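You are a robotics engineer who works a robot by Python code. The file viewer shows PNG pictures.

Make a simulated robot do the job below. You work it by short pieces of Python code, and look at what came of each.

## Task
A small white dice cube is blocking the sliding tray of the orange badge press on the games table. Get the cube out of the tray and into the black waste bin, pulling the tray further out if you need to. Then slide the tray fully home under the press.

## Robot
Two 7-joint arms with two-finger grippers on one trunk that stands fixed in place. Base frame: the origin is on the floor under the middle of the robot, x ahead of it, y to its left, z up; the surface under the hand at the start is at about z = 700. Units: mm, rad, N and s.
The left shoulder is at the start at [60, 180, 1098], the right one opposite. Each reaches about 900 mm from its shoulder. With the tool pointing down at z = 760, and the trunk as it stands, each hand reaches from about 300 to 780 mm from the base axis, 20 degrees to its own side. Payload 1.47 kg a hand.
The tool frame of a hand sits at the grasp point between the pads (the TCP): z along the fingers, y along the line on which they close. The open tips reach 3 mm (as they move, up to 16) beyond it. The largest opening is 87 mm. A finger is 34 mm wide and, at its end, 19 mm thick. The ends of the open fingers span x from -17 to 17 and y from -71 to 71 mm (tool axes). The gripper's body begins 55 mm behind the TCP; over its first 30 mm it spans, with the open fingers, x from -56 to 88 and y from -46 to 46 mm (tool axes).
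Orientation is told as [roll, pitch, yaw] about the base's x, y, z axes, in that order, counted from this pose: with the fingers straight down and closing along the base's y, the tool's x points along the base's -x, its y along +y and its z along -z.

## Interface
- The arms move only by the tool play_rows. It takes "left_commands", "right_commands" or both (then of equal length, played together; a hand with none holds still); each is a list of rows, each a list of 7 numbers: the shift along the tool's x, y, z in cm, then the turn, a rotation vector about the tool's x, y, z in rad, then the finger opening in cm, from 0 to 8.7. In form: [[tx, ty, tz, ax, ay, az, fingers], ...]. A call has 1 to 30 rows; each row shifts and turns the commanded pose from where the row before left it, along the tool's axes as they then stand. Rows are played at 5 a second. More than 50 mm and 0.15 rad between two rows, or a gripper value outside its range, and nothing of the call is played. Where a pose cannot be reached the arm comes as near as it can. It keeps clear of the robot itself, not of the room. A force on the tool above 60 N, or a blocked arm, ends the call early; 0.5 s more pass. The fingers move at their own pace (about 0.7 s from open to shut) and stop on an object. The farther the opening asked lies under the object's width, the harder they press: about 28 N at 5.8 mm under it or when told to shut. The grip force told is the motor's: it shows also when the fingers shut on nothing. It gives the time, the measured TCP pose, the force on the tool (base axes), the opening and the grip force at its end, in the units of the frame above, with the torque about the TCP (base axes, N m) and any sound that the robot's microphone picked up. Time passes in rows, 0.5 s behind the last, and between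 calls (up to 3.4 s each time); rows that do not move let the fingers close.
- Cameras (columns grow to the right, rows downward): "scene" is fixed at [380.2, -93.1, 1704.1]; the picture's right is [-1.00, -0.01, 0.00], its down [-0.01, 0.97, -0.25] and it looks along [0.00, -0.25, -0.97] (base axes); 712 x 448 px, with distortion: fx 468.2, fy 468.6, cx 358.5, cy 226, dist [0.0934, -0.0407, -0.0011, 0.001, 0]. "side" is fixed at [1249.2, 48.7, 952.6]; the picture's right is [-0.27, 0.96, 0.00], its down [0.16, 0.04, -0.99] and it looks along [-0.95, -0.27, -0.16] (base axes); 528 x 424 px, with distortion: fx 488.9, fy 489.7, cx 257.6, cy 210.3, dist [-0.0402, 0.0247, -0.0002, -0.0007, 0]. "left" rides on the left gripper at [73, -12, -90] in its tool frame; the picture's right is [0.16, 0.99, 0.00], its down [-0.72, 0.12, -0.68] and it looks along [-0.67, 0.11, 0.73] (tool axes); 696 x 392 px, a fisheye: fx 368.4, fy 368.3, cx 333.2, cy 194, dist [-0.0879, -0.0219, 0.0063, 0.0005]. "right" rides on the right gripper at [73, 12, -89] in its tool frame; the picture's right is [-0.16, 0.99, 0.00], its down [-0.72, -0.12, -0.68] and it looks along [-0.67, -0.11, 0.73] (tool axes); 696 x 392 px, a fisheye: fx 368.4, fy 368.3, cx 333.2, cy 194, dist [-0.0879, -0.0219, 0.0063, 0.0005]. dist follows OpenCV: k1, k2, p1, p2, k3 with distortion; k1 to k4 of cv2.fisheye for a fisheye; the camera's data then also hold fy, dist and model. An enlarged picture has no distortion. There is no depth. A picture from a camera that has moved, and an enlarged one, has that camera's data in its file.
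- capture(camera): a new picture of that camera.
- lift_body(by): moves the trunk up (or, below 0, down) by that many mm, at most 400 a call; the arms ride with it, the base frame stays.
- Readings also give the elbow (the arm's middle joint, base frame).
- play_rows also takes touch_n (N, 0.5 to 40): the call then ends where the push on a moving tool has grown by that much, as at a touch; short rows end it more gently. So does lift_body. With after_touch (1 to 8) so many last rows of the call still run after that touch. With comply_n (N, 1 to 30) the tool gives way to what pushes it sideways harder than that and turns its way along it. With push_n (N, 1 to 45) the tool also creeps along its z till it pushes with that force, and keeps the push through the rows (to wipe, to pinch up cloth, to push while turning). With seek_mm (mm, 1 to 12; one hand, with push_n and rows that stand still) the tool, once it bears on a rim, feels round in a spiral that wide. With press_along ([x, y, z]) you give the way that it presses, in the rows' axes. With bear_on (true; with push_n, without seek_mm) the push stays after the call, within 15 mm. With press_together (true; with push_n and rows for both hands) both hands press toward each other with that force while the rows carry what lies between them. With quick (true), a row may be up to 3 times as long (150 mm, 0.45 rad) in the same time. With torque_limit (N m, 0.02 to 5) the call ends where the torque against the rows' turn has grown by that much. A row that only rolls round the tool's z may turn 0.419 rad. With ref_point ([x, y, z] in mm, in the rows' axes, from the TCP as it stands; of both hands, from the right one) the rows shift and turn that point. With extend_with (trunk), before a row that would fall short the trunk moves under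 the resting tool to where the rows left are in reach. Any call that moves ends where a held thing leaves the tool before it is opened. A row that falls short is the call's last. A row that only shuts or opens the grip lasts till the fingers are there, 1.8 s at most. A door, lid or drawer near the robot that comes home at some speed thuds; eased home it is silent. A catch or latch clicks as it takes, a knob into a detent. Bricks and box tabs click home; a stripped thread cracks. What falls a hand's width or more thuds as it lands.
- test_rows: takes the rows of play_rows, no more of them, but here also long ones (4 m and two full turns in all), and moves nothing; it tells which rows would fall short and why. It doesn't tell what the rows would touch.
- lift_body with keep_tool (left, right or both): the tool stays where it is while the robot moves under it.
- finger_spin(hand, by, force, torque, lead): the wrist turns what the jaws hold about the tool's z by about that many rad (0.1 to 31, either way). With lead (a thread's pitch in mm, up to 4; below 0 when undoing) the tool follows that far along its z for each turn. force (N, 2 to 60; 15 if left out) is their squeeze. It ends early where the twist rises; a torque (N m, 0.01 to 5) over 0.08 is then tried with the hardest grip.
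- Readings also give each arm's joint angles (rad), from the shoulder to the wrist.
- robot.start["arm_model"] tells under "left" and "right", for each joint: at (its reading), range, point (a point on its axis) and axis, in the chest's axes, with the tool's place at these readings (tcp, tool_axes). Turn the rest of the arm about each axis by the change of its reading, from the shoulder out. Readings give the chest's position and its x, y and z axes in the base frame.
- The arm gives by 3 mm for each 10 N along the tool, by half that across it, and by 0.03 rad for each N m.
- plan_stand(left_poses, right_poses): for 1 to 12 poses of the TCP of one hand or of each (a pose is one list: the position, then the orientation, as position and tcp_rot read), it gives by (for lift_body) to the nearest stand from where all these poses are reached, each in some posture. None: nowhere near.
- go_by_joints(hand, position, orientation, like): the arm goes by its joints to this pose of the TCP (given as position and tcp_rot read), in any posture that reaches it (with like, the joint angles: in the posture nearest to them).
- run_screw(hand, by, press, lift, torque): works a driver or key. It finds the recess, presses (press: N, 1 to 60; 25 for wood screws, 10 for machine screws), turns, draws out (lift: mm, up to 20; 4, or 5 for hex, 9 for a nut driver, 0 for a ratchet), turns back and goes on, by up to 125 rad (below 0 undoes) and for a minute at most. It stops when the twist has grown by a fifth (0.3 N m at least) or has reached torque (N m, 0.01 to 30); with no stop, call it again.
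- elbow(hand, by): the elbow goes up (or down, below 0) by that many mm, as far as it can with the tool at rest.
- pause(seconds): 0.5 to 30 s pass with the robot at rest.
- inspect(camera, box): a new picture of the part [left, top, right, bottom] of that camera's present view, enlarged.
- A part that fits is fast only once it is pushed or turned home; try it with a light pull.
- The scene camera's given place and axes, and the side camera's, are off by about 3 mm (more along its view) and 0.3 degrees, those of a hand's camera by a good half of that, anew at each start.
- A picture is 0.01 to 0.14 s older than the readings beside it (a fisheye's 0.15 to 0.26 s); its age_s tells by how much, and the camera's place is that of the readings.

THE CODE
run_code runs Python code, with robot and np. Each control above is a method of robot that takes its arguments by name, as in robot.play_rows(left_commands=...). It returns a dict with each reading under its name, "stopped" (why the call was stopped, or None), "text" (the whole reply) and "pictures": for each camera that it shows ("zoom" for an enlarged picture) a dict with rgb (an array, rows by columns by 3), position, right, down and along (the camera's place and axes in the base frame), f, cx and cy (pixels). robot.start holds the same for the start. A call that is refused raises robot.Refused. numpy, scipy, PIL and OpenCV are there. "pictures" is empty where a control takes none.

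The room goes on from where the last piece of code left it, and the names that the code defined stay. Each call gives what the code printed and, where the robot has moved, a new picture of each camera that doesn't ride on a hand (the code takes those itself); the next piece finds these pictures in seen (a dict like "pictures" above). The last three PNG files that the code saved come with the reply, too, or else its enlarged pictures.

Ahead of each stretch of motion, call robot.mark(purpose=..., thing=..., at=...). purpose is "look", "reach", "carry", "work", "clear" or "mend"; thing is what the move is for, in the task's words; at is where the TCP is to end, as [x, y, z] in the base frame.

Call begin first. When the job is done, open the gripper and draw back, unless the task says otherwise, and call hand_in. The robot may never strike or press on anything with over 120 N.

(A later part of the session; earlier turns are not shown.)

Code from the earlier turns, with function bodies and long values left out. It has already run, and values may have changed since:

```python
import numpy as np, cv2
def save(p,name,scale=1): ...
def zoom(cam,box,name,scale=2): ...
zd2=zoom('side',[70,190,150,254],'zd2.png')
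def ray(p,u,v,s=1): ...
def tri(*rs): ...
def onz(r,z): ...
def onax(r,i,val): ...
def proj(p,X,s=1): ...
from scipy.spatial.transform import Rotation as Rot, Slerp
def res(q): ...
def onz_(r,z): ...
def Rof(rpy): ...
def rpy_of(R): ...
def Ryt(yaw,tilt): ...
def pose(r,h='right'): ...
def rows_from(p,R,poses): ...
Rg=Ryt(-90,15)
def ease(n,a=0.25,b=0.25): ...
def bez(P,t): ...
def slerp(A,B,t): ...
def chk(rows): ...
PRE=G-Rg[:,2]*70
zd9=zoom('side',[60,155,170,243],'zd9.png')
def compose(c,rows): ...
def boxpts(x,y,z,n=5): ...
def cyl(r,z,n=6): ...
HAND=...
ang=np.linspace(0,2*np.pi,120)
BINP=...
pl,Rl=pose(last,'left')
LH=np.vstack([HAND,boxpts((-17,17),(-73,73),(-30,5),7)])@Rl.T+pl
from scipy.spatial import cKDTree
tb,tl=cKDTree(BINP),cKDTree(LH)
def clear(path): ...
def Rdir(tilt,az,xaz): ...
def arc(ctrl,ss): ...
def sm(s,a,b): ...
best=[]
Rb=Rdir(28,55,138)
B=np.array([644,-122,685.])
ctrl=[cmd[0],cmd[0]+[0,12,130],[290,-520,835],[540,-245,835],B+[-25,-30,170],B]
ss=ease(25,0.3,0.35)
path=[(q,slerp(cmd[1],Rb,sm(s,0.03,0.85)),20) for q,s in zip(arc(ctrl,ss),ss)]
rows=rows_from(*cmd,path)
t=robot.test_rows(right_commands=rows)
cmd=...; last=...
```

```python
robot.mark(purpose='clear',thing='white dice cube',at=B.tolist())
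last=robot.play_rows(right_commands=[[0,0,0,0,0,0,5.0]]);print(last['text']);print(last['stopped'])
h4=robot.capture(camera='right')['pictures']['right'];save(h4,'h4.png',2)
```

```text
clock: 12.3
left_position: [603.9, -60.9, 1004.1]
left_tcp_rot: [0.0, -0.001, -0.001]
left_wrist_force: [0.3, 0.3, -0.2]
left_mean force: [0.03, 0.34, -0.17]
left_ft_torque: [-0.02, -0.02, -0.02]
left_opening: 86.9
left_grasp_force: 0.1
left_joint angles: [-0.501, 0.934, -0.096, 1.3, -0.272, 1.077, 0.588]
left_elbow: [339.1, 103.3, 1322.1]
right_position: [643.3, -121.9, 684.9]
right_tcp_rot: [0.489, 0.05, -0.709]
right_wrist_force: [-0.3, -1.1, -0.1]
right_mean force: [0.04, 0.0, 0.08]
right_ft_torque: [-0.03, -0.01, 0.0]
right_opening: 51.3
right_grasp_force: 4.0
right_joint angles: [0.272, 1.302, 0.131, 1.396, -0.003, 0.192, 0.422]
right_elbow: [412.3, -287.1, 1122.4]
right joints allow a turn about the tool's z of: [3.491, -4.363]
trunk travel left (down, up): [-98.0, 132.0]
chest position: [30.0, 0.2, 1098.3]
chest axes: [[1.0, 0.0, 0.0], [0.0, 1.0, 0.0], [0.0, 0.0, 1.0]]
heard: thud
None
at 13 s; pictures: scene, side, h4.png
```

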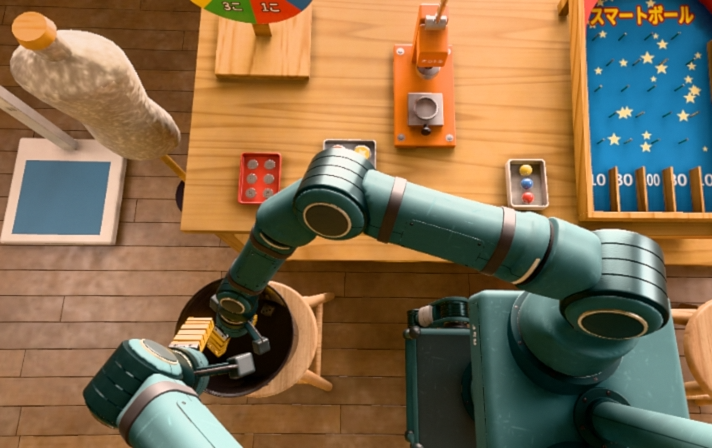

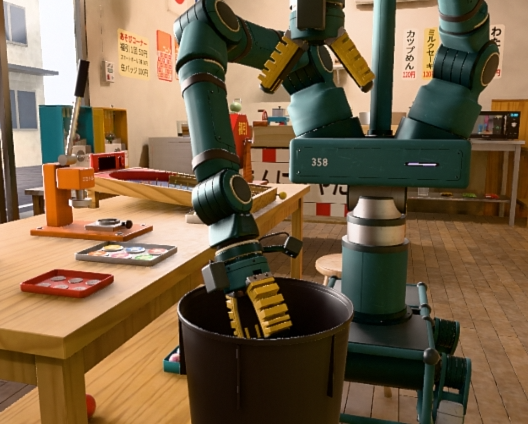

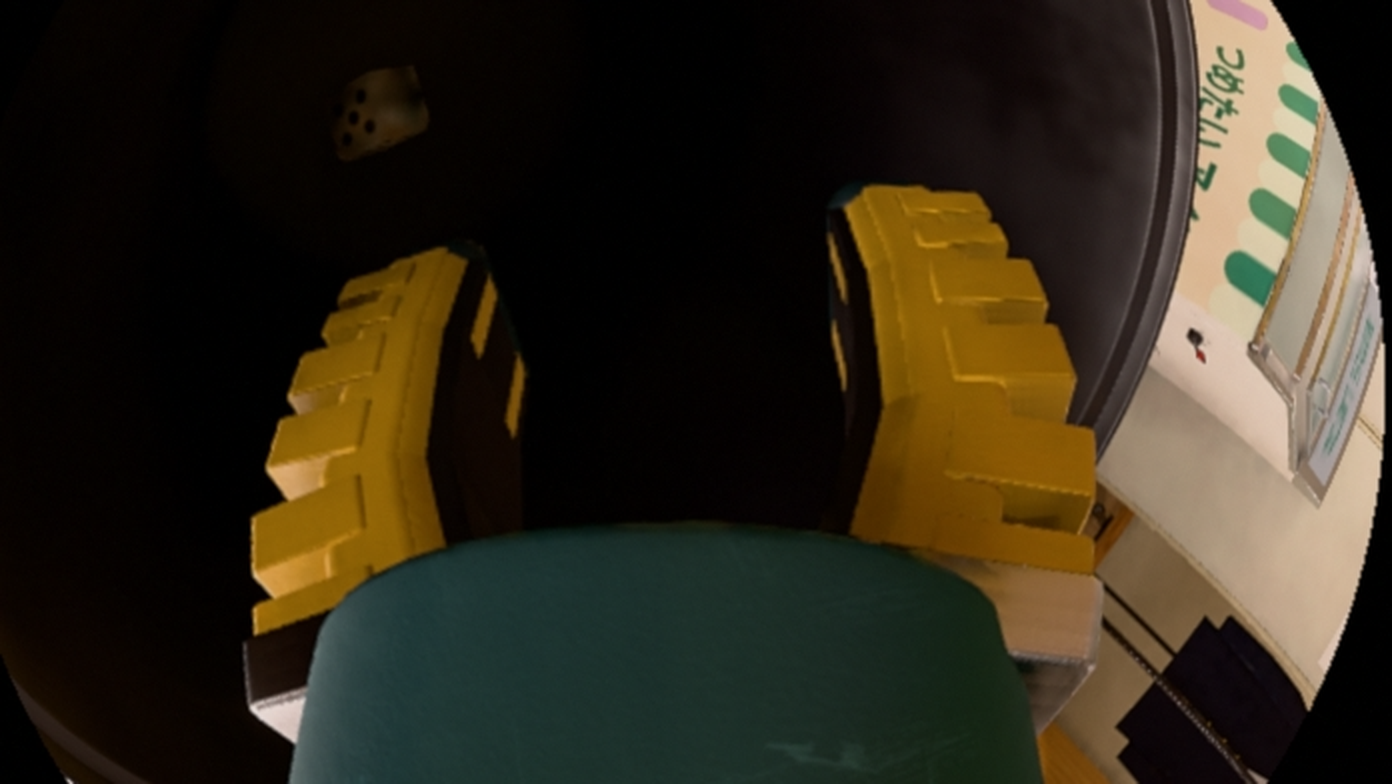

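```python
print('lowest finger point at grasp (side cam)',onax(ray(zd9,455,622,2),0,252),onax(ray(zd9,555,592,2),0,213))
Rp=Ryt(-90,14); PP=np.array([231.,-527,741.])
ctrl=[cmd[0],B+[-25,-30,170],[540,-245,835],[290,-430,830],PP+[0,45,30],PP]
ss=ease(23,0.3,0.35)
path=[(q,slerp(cmd[1],Rp,sm(s,0.15,0.97)),50 if i<4 else 0) for i,(q,s) in enumerate(zip(arc(ctrl,ss),ss))]
cl_=np.array(clear(path)).min(0);print(cl_,[q.round(0).tolist() for q,_,_ in path[10:]])
rows=rows_from(*cmd,path);chk(rows)
t=robot.test_rows(right_commands=rows+rows_from(PP,Rp,[(PP+[0,-50,0],Rp,0),(PP+[0,-98,0],Rp,0)]));print(t['text'])
if 'short' not in t['text'] and cl_[0]>=25:
    robot.mark(purpose='reach',thing='sliding tray',at=PP.tolist())
    last=robot.play_rows(right_commands=rows);print(last['text']);print(last['stopped'])
    cmd=compose(cmd,rows)
    h5=robot.capture(camera='right')['pictures']['right'];save(h5,'h5.png',2)
    zd10=zoom('side',[85,180,175,252],'zd10.png')
```

```text
lowest finger point at grasp (side cam) [ 252.  -603.8  742.8] [ 213.  -599.6  743.9]
[35 61] [[457.0, -298.0, 821.0], [425.0, -326.0, 819.0], [392.0, -354.0, 816.0], [360.0, -381.0, 810.0], [328.0, -409.0, 803.0], [299.0, -434.0, 794.0], [275.0, -457.0, 784.0], [257.0, -477.0, 774.0], [243.0, -494.0, 764.0], [235.0, -508.0, 754.0], [232.0, -518.0, 747.0], [231.0, -525.0, 742.0], [231.0, -527.0, 741.0]]
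23 max step 4.27 0.125
every row is in reach
clock: 17.7
left_position: [604.0, -61.0, 1004.1]
left_tcp_rot: [0.0, -0.001, -0.001]
left_wrist_force: [-0.3, -0.4, 0.6]
left_ft_torque: [-0.02, 0.01, 0.04]
left_opening: 86.9
left_grasp_force: 0.1
left_joint angles: [-0.501, 0.934, -0.096, 1.299, -0.271, 1.08, 0.588]
left_elbow: [339.1, 103.3, 1322.1]
right_position: [231.2, -526.2, 740.5]
right_tcp_rot: [0.0, -0.245, -1.567]
right_wrist_force: [0.1, -0.9, 0.2]
right_ft_torque: [0.01, 0.04, -0.02]
right_opening: 0.1
right_grasp_force: 18.8
right_joint angles: [0.689, 0.756, -0.485, 2.199, -0.016, -0.264, 0.613]
right_elbow: [259.6, -437.9, 1260.4]
right joints allow a turn about the tool's z of: [4.712, -5.585]
trunk travel left (down, up): [-98.0, 132.0]
chest position: [30.0, -0.2, 1095.9]
chest axes: [[1.0, 0.0, -0.0001], [0.0, 1.0, 0.0001], [0.0001, -0.0001, 1.0]]
None
zd10.png {'position': array([1249.2,   48.7,  952.6]), 'right': array([-0.2718,  0.9624,  0.    ]), 'down': array([ 0.1565,  0.0442, -0.9867]), 'along': array([-0.9495, -0.2682, -0.1626]), 'f': np.float64(2847.3), 'cx': np.float64(1009.5), 'cy': np.float64(178.8), 'age_s': np.float64(0.095)} (425, 528, 3)
at 18 s; pictures: scene, side, h5.png, zd10.png
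```

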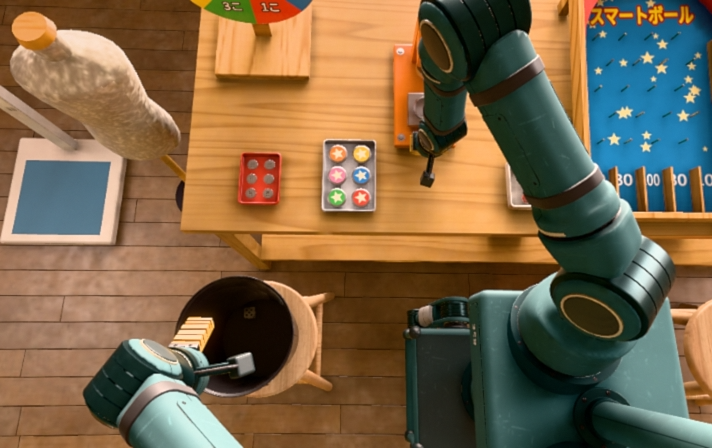

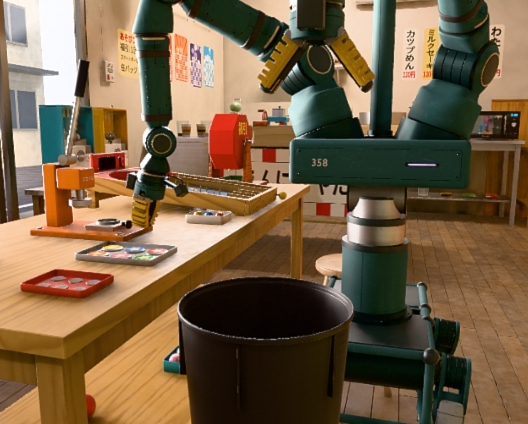

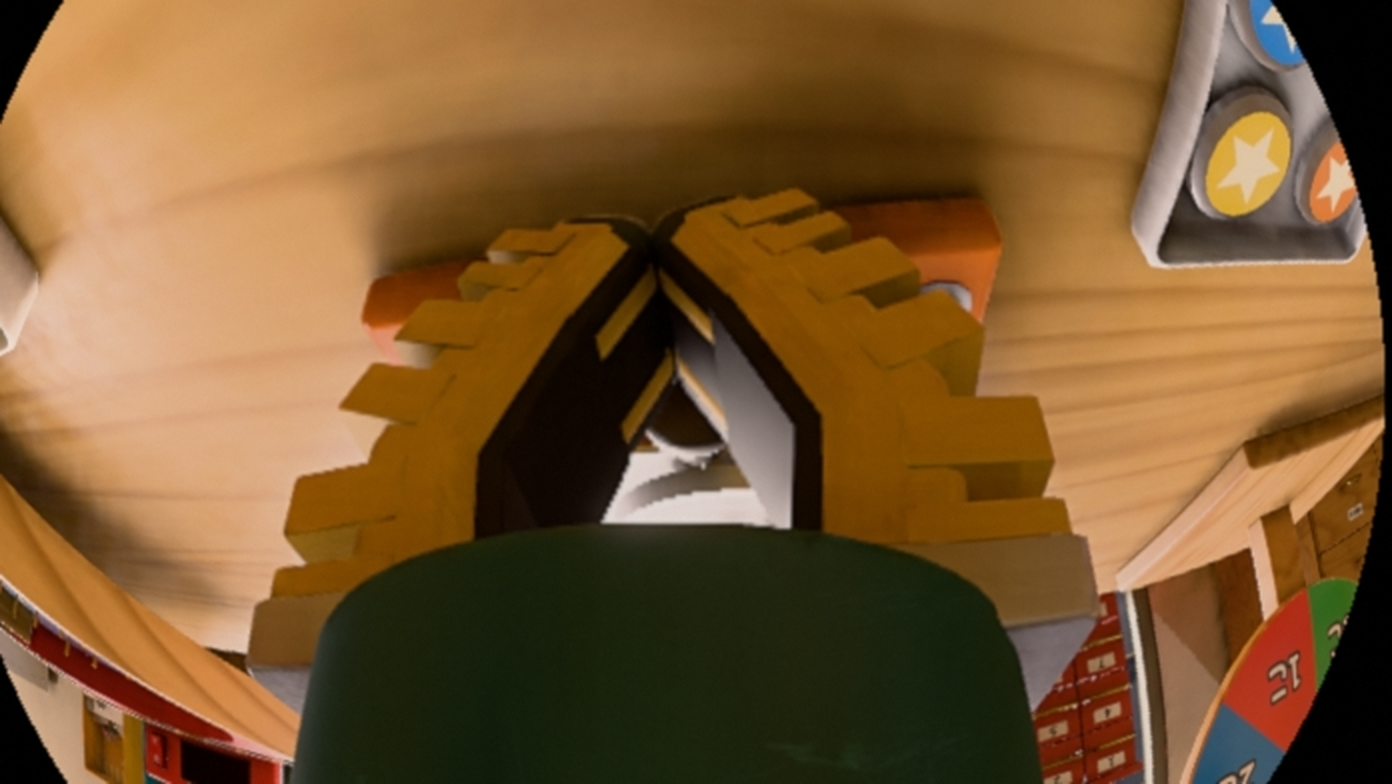

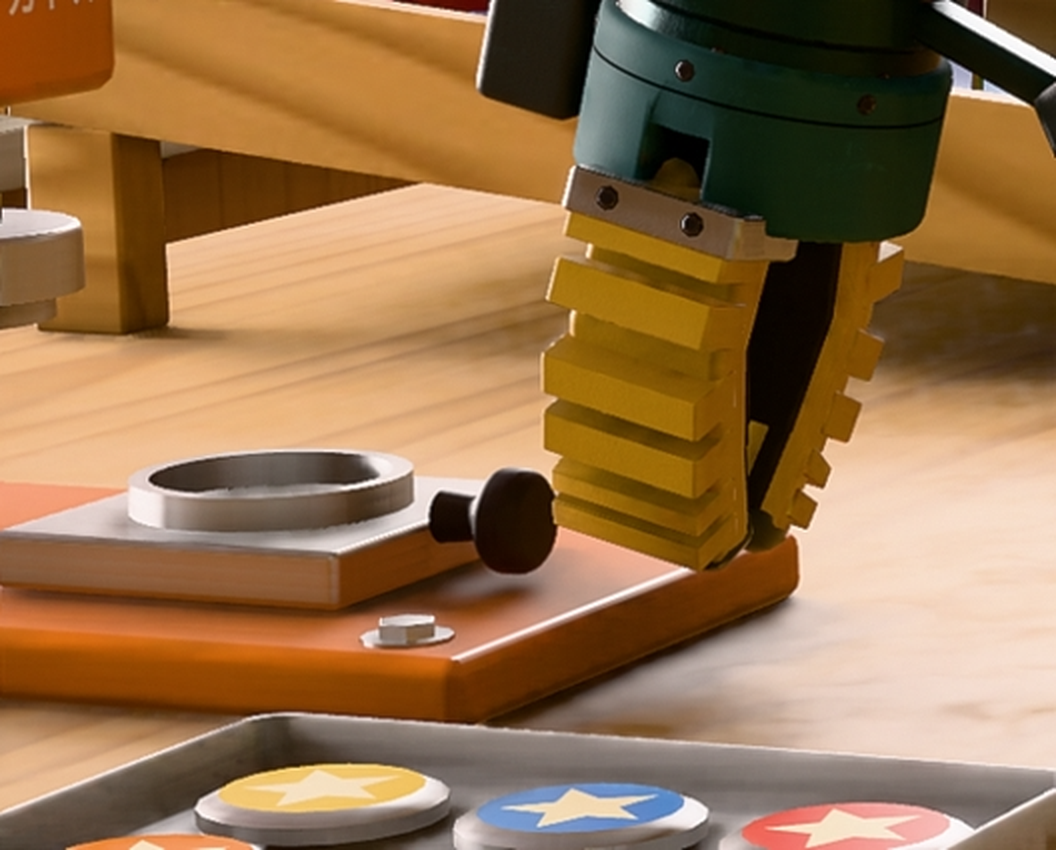

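```python
lo=onax(ray(zd10,703,571,2),0,252);print('low',lo,'lead',onax(ray(zd10,556,525,2),0,252),'mid',onax(ray(zd10,760,551,2),0,226),'knob',onax(ray(zd10,520,521,2),0,231),'base',onax(ray(zd10,630,596,2),0,231))
END=cmd[0]+[-0.4,-100,-0.5]
ys=list(np.arange(5,86,5))+list(np.arange(87.5,100.1,2.5))
path=[(cmd[0]+[-0.4,-y,-0.5],Rp,0) for y in ys]
rows=rows_from(*cmd,path);chk(rows)
if lo[2]>720:
    robot.mark(purpose='work',thing='sliding tray',at=[231,-618,740.5])
    last=robot.play_rows(right_commands=rows,touch_n=10);print(last['text']);print(last['stopped'])
    h6=robot.capture(camera='right')['pictures']['right'];save(h6,'h6.png',2)
    zd11=zoom('side',[35,160,145,248],'zd11.png')
```

```text
low [ 252.  -505.   726.8] lead [ 252.  -537.3  734.3] mid [ 226.  -506.3  725.7] knob [ 231.  -557.9  730.2] base [ 231.  -533.4  715.9]
23 max step 0.5 0.0
clock: 23.0
left_position: [603.9, -60.7, 1004.2]
left_tcp_rot: [0.0, -0.001, -0.001]
left_wrist_force: [-0.1, -0.1, 0.5]
left_ft_torque: [0.01, -0.02, -0.01]
left_opening: 86.9
left_grasp_force: 0.0
left_joint angles: [-0.503, 0.934, -0.096, 1.299, -0.271, 1.08, 0.588]
left_elbow: [339.1, 103.3, 1322.1]
right_position: [231.4, -620.7, 740.4]
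right_tcp_rot: [0.0, -0.245, -1.567]
right_wrist_force: [0.0, 1.4, 0.8]
right_ft_torque: [0.02, -0.01, -0.03]
right_opening: 0.1
right_grasp_force: 19.0
right_joint angles: [0.89, 0.752, -0.384, 1.923, -0.108, -0.042, 0.572]
right_elbow: [223.2, -470.4, 1247.7]
right joints allow a turn about the tool's z of: [4.189, -5.585]
trunk travel left (down, up): [-97.0, 133.0]
chest position: [29.9, 0.1, 1095.9]
chest axes: [[1.0, 0.0, 0.0], [0.0, 1.0, -0.0002], [0.0, 0.0002, 1.0]]
stopped in row 23 (right hand): the force on the tool changed by as much as was asked; the commanded pose now lies on the row's line, as far along as the tool got
stopped in row 23 (right hand): the force on the tool changed by as much as was asked; the commanded pose now lies on the row's line, as far along as the tool got
zd11.png {'position': array([1249.2,   48.7,  952.6]), 'right': array([-0.2718,  0.9624,  0.    ]), 'down': array([ 0.1565,  0.0442, -0.9867]), 'along': array([-0.9495, -0.2682, -0.1626]), 'f': np.float64(2318.6), 'cx': np.float64(1062.7), 'cy': np.float64(242.3), 'age_s': np.float64(0.07)} (425, 528, 3)
at 23 s; pictures: scene, side, h6.png, zd11.png
```

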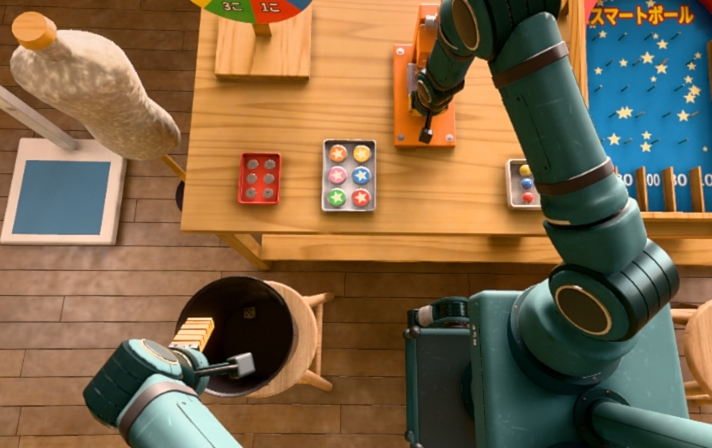

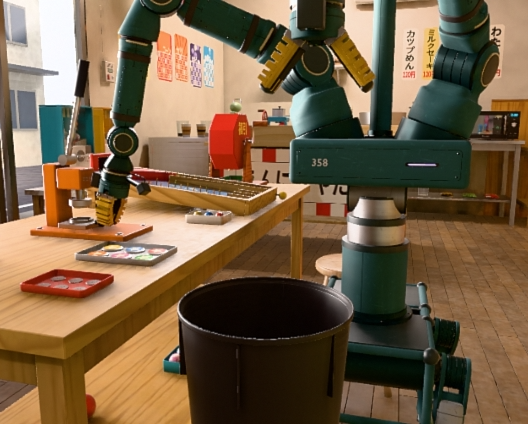

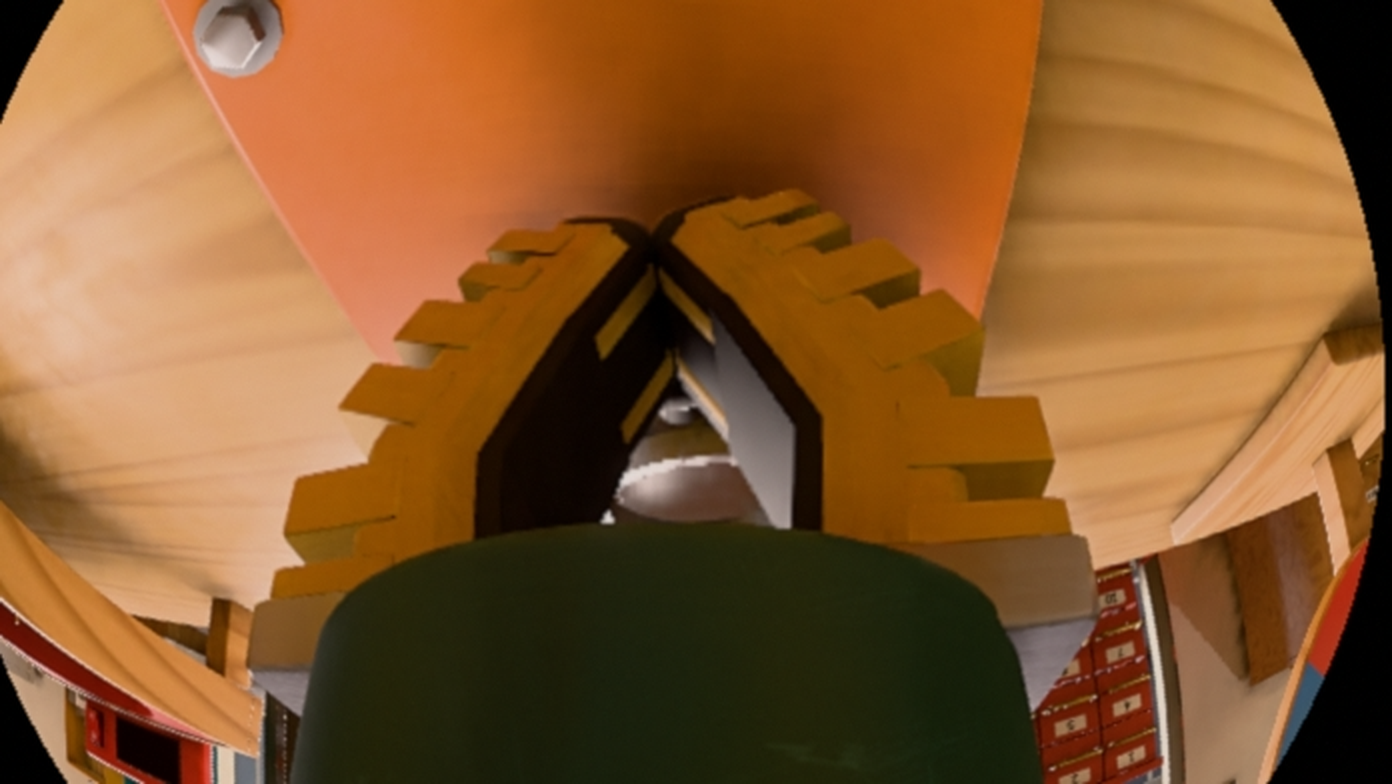

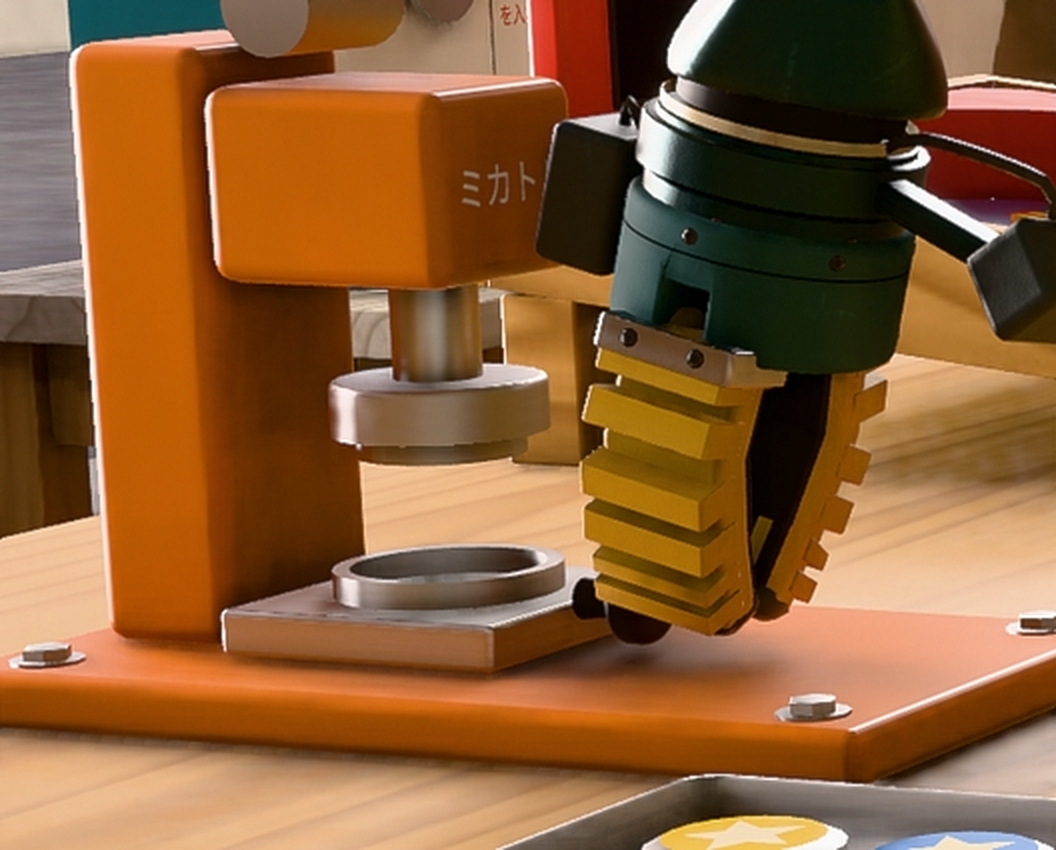

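```python
f=lambda u,v,x=231:onax(ray(zd11,u,v,2),0,x)
print('ring',(f(332,572)+f(566,558))/2,'die',(f(329,390)+f(549,378))/2,'ram',(f(392,360)+f(482,355))/2)
print('tray back',f(222,612,270),'was',onax(ray(zd2,192,467,2),0,270),'column front',f(222,600,261))
```

```text
ring [ 231.   -690.15  737.05] die [ 231.   -689.9   784.35] ram [ 231.   -689.75  791.25]
tray back [ 270.  -729.1  729.9] was [ 270.  -654.6  730. ] column front [ 261. -736.  731.]
at 23 s; pictures: none, as the robot has not moved
```

```python
p,R=pose(last)
E=p+[0,125,115]
ctrl=[p,p+[0,55,15],E]
ss=ease(8,0.4,0.35)
path=[(q,R,0 if i<2 else 87) for i,q in enumerate(arc(ctrl,ss))]
rows=rows_from(p,R,path);chk(rows)
t=robot.test_rows(right_commands=rows);print(t['text'])
if 'short' not in t['text']:
    robot.mark(purpose='clear',thing='sliding tray',at=E.tolist())
    last=robot.play_rows(right_commands=rows);print(last['text']);print(last['stopped'])
    zd12=zoom('side',[35,160,145,248],'zd12.png')
    zs6=zoom('scene',[150,260,370,410],'zs6.png')
    h7=robot.capture(camera='right')['pictures']['right'];save(h7,'h7.png',2)
```

```text
8 max step 3.45 0.0
every row is in reach
clock: 24.9
left_position: [604.0, -60.9, 1004.0]
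left_tcp_rot: [0.0, -0.001, -0.001]
left_wrist_force: [-0.5, -0.4, -0.3]
left_ft_torque: [-0.01, 0.03, 0.02]
left_opening: 86.9
left_grasp_force: 0.0
left_joint angles: [-0.503, 0.934, -0.096, 1.299, -0.272, 1.08, 0.588]
left_elbow: [336.6, 108.6, 1324.6]
right_position: [231.0, -495.5, 853.9]
right_tcp_rot: [0.003, -0.243, -1.574]
right_wrist_force: [-0.2, 0.3, 0.7]
right_ft_torque: [0.04, -0.02, -0.03]
right_opening: 87.0
right_grasp_force: 0.1
right_joint angles: [0.304, 0.445, -0.801, 2.402, 0.052, -0.091, 0.548]
right_elbow: [223.4, -366.5, 1369.0]
right joints allow a turn about the tool's z of: [3.665, -5.236]
trunk travel left (down, up): [-97.0, 133.0]
chest position: [30.0, 0.0, 1095.9]
chest axes: [[1.0, 0.0, -0.0001], [0.0, 1.0, -0.0001], [0.0001, 0.0001, 1.0]]
None
zd12.png {'position': array([1249.2,   48.7,  952.6]), 'right': array([-0.2718,  0.9624,  0.    ]), 'down': array([ 0.1565,  0.0442, -0.9867]), 'along': array([-0.9495, -0.2682, -0.1626]), 'f': np.float64(2318.6), 'cx': np.float64(1062.7), 'cy': np.float64(242.3), 'age_s': np.float64(0.065)} (425, 528, 3)
zs6.png {'position': array([ 380.2,  -93.1, 1704.1]), 'right': array([-1.    , -0.0072,  0.    ]), 'down': array([-0.007 ,  0.9686, -0.2485]), 'along': array([ 0.0018, -0.2485, -0.9686]), 'f': np.float64(1419.4), 'cx': np.float64(649.7), 'cy': np.float64(-101.8), 'age_s': np.float64(0.071)} (449, 712, 3)
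at 25 s; pictures: scene, side, zd12.png, zs6.png, h7.png
```

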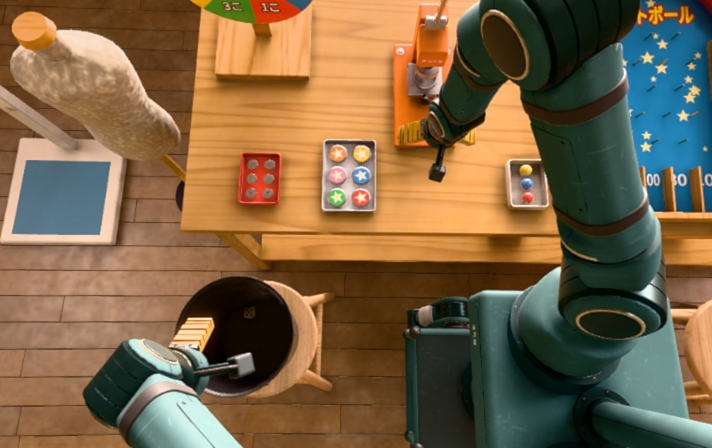

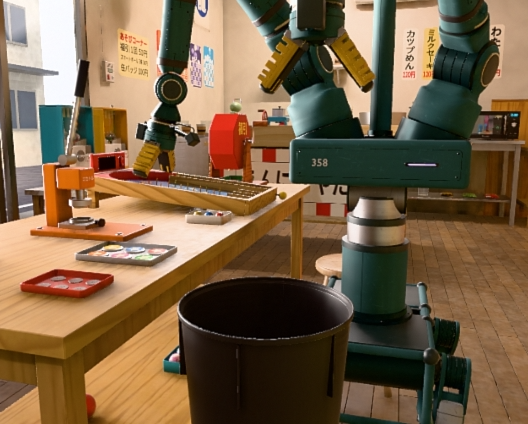

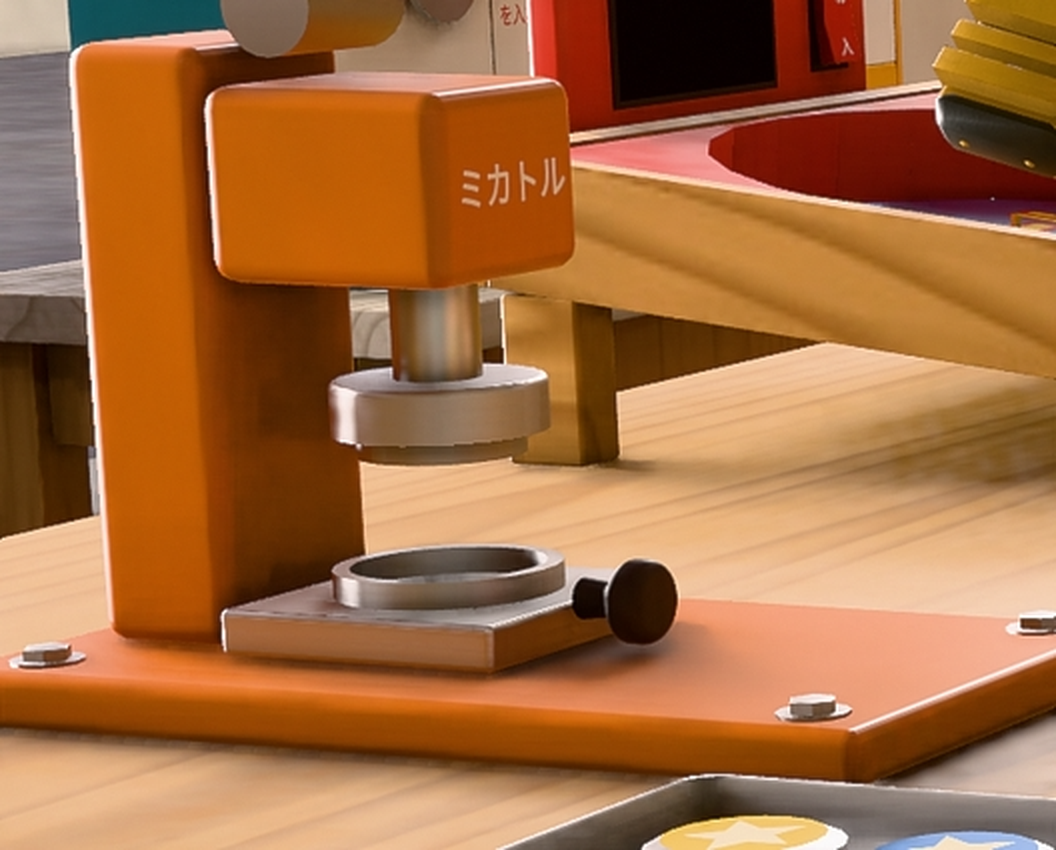

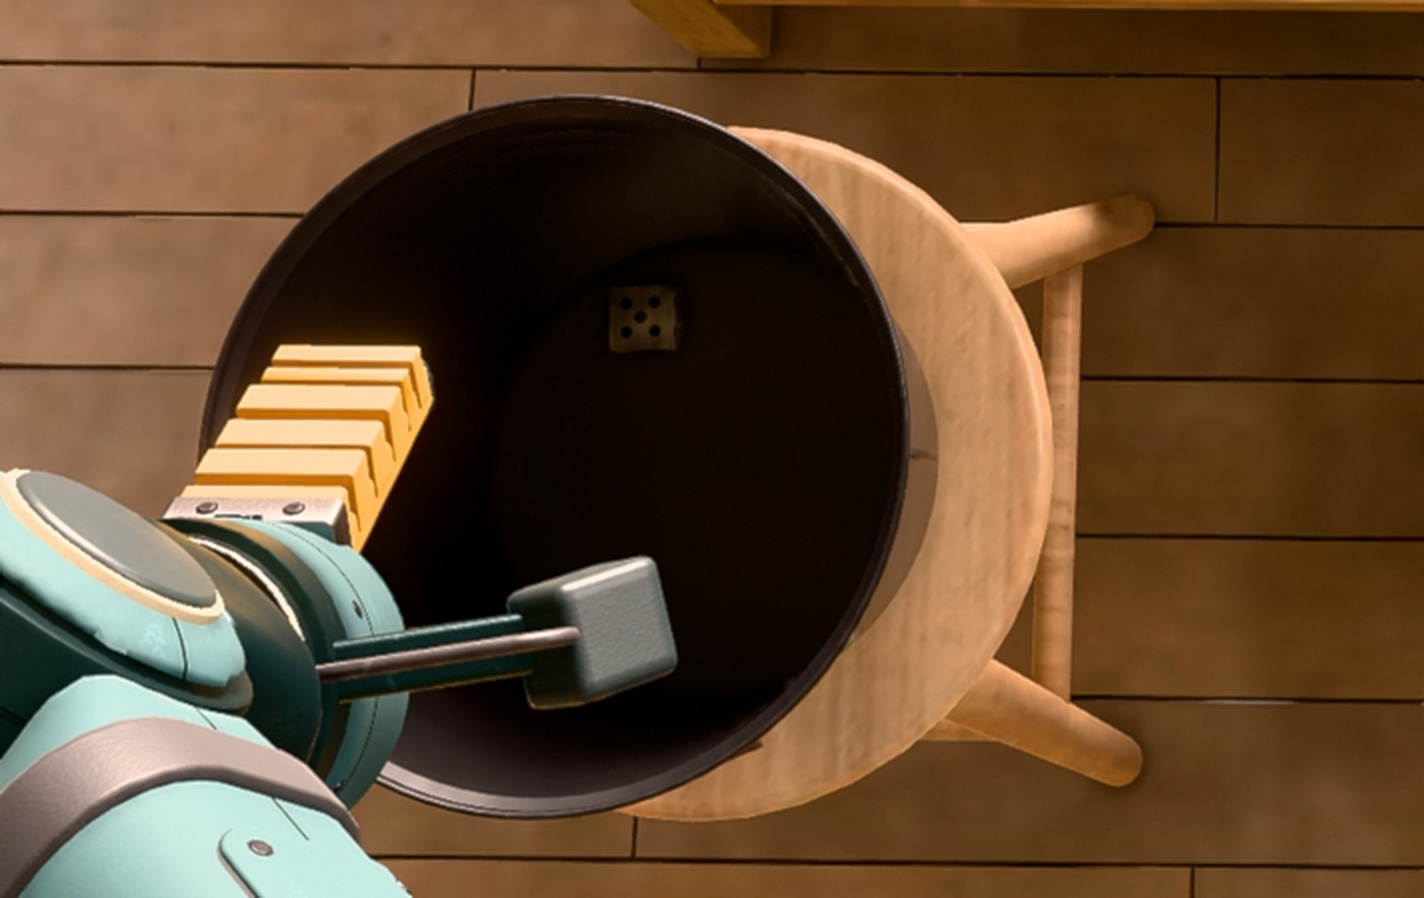

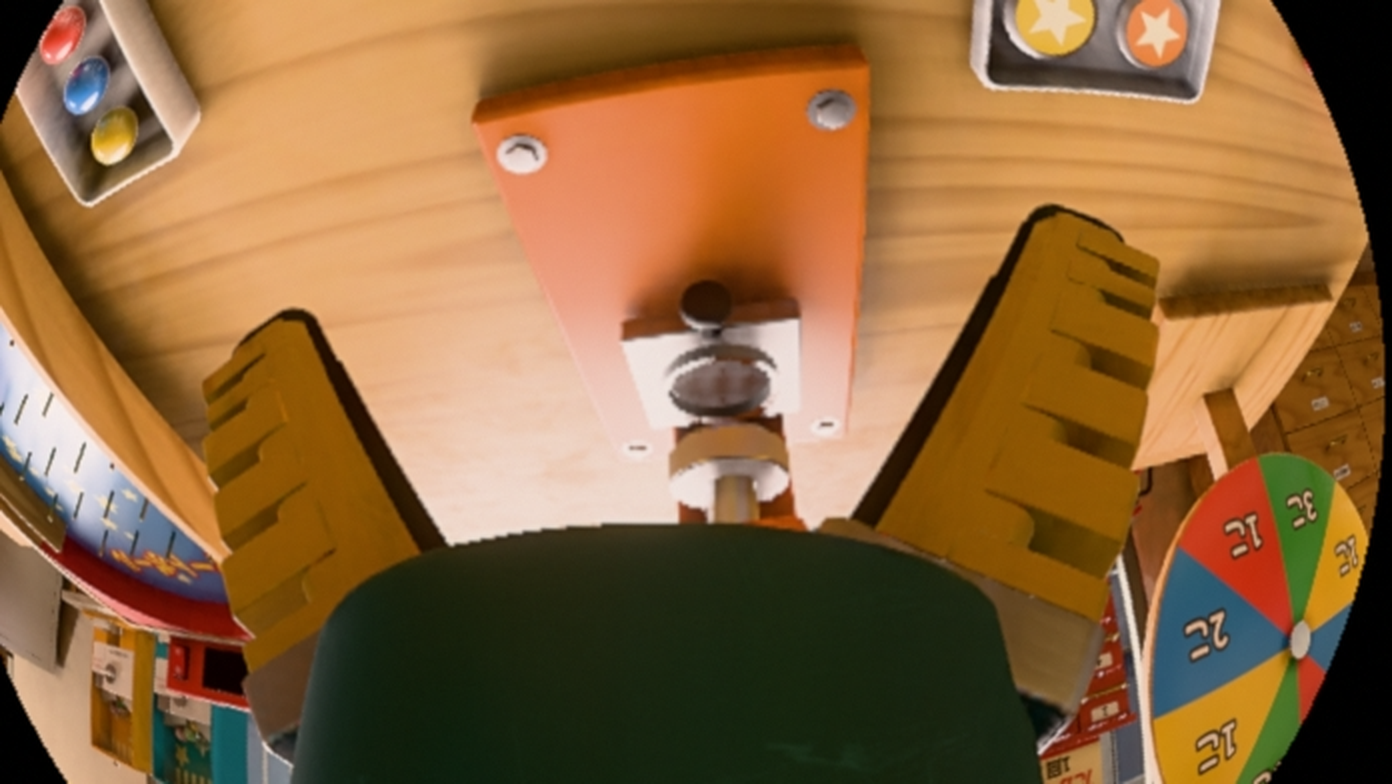

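Request:
hand_in()

```text
Handed in.
```

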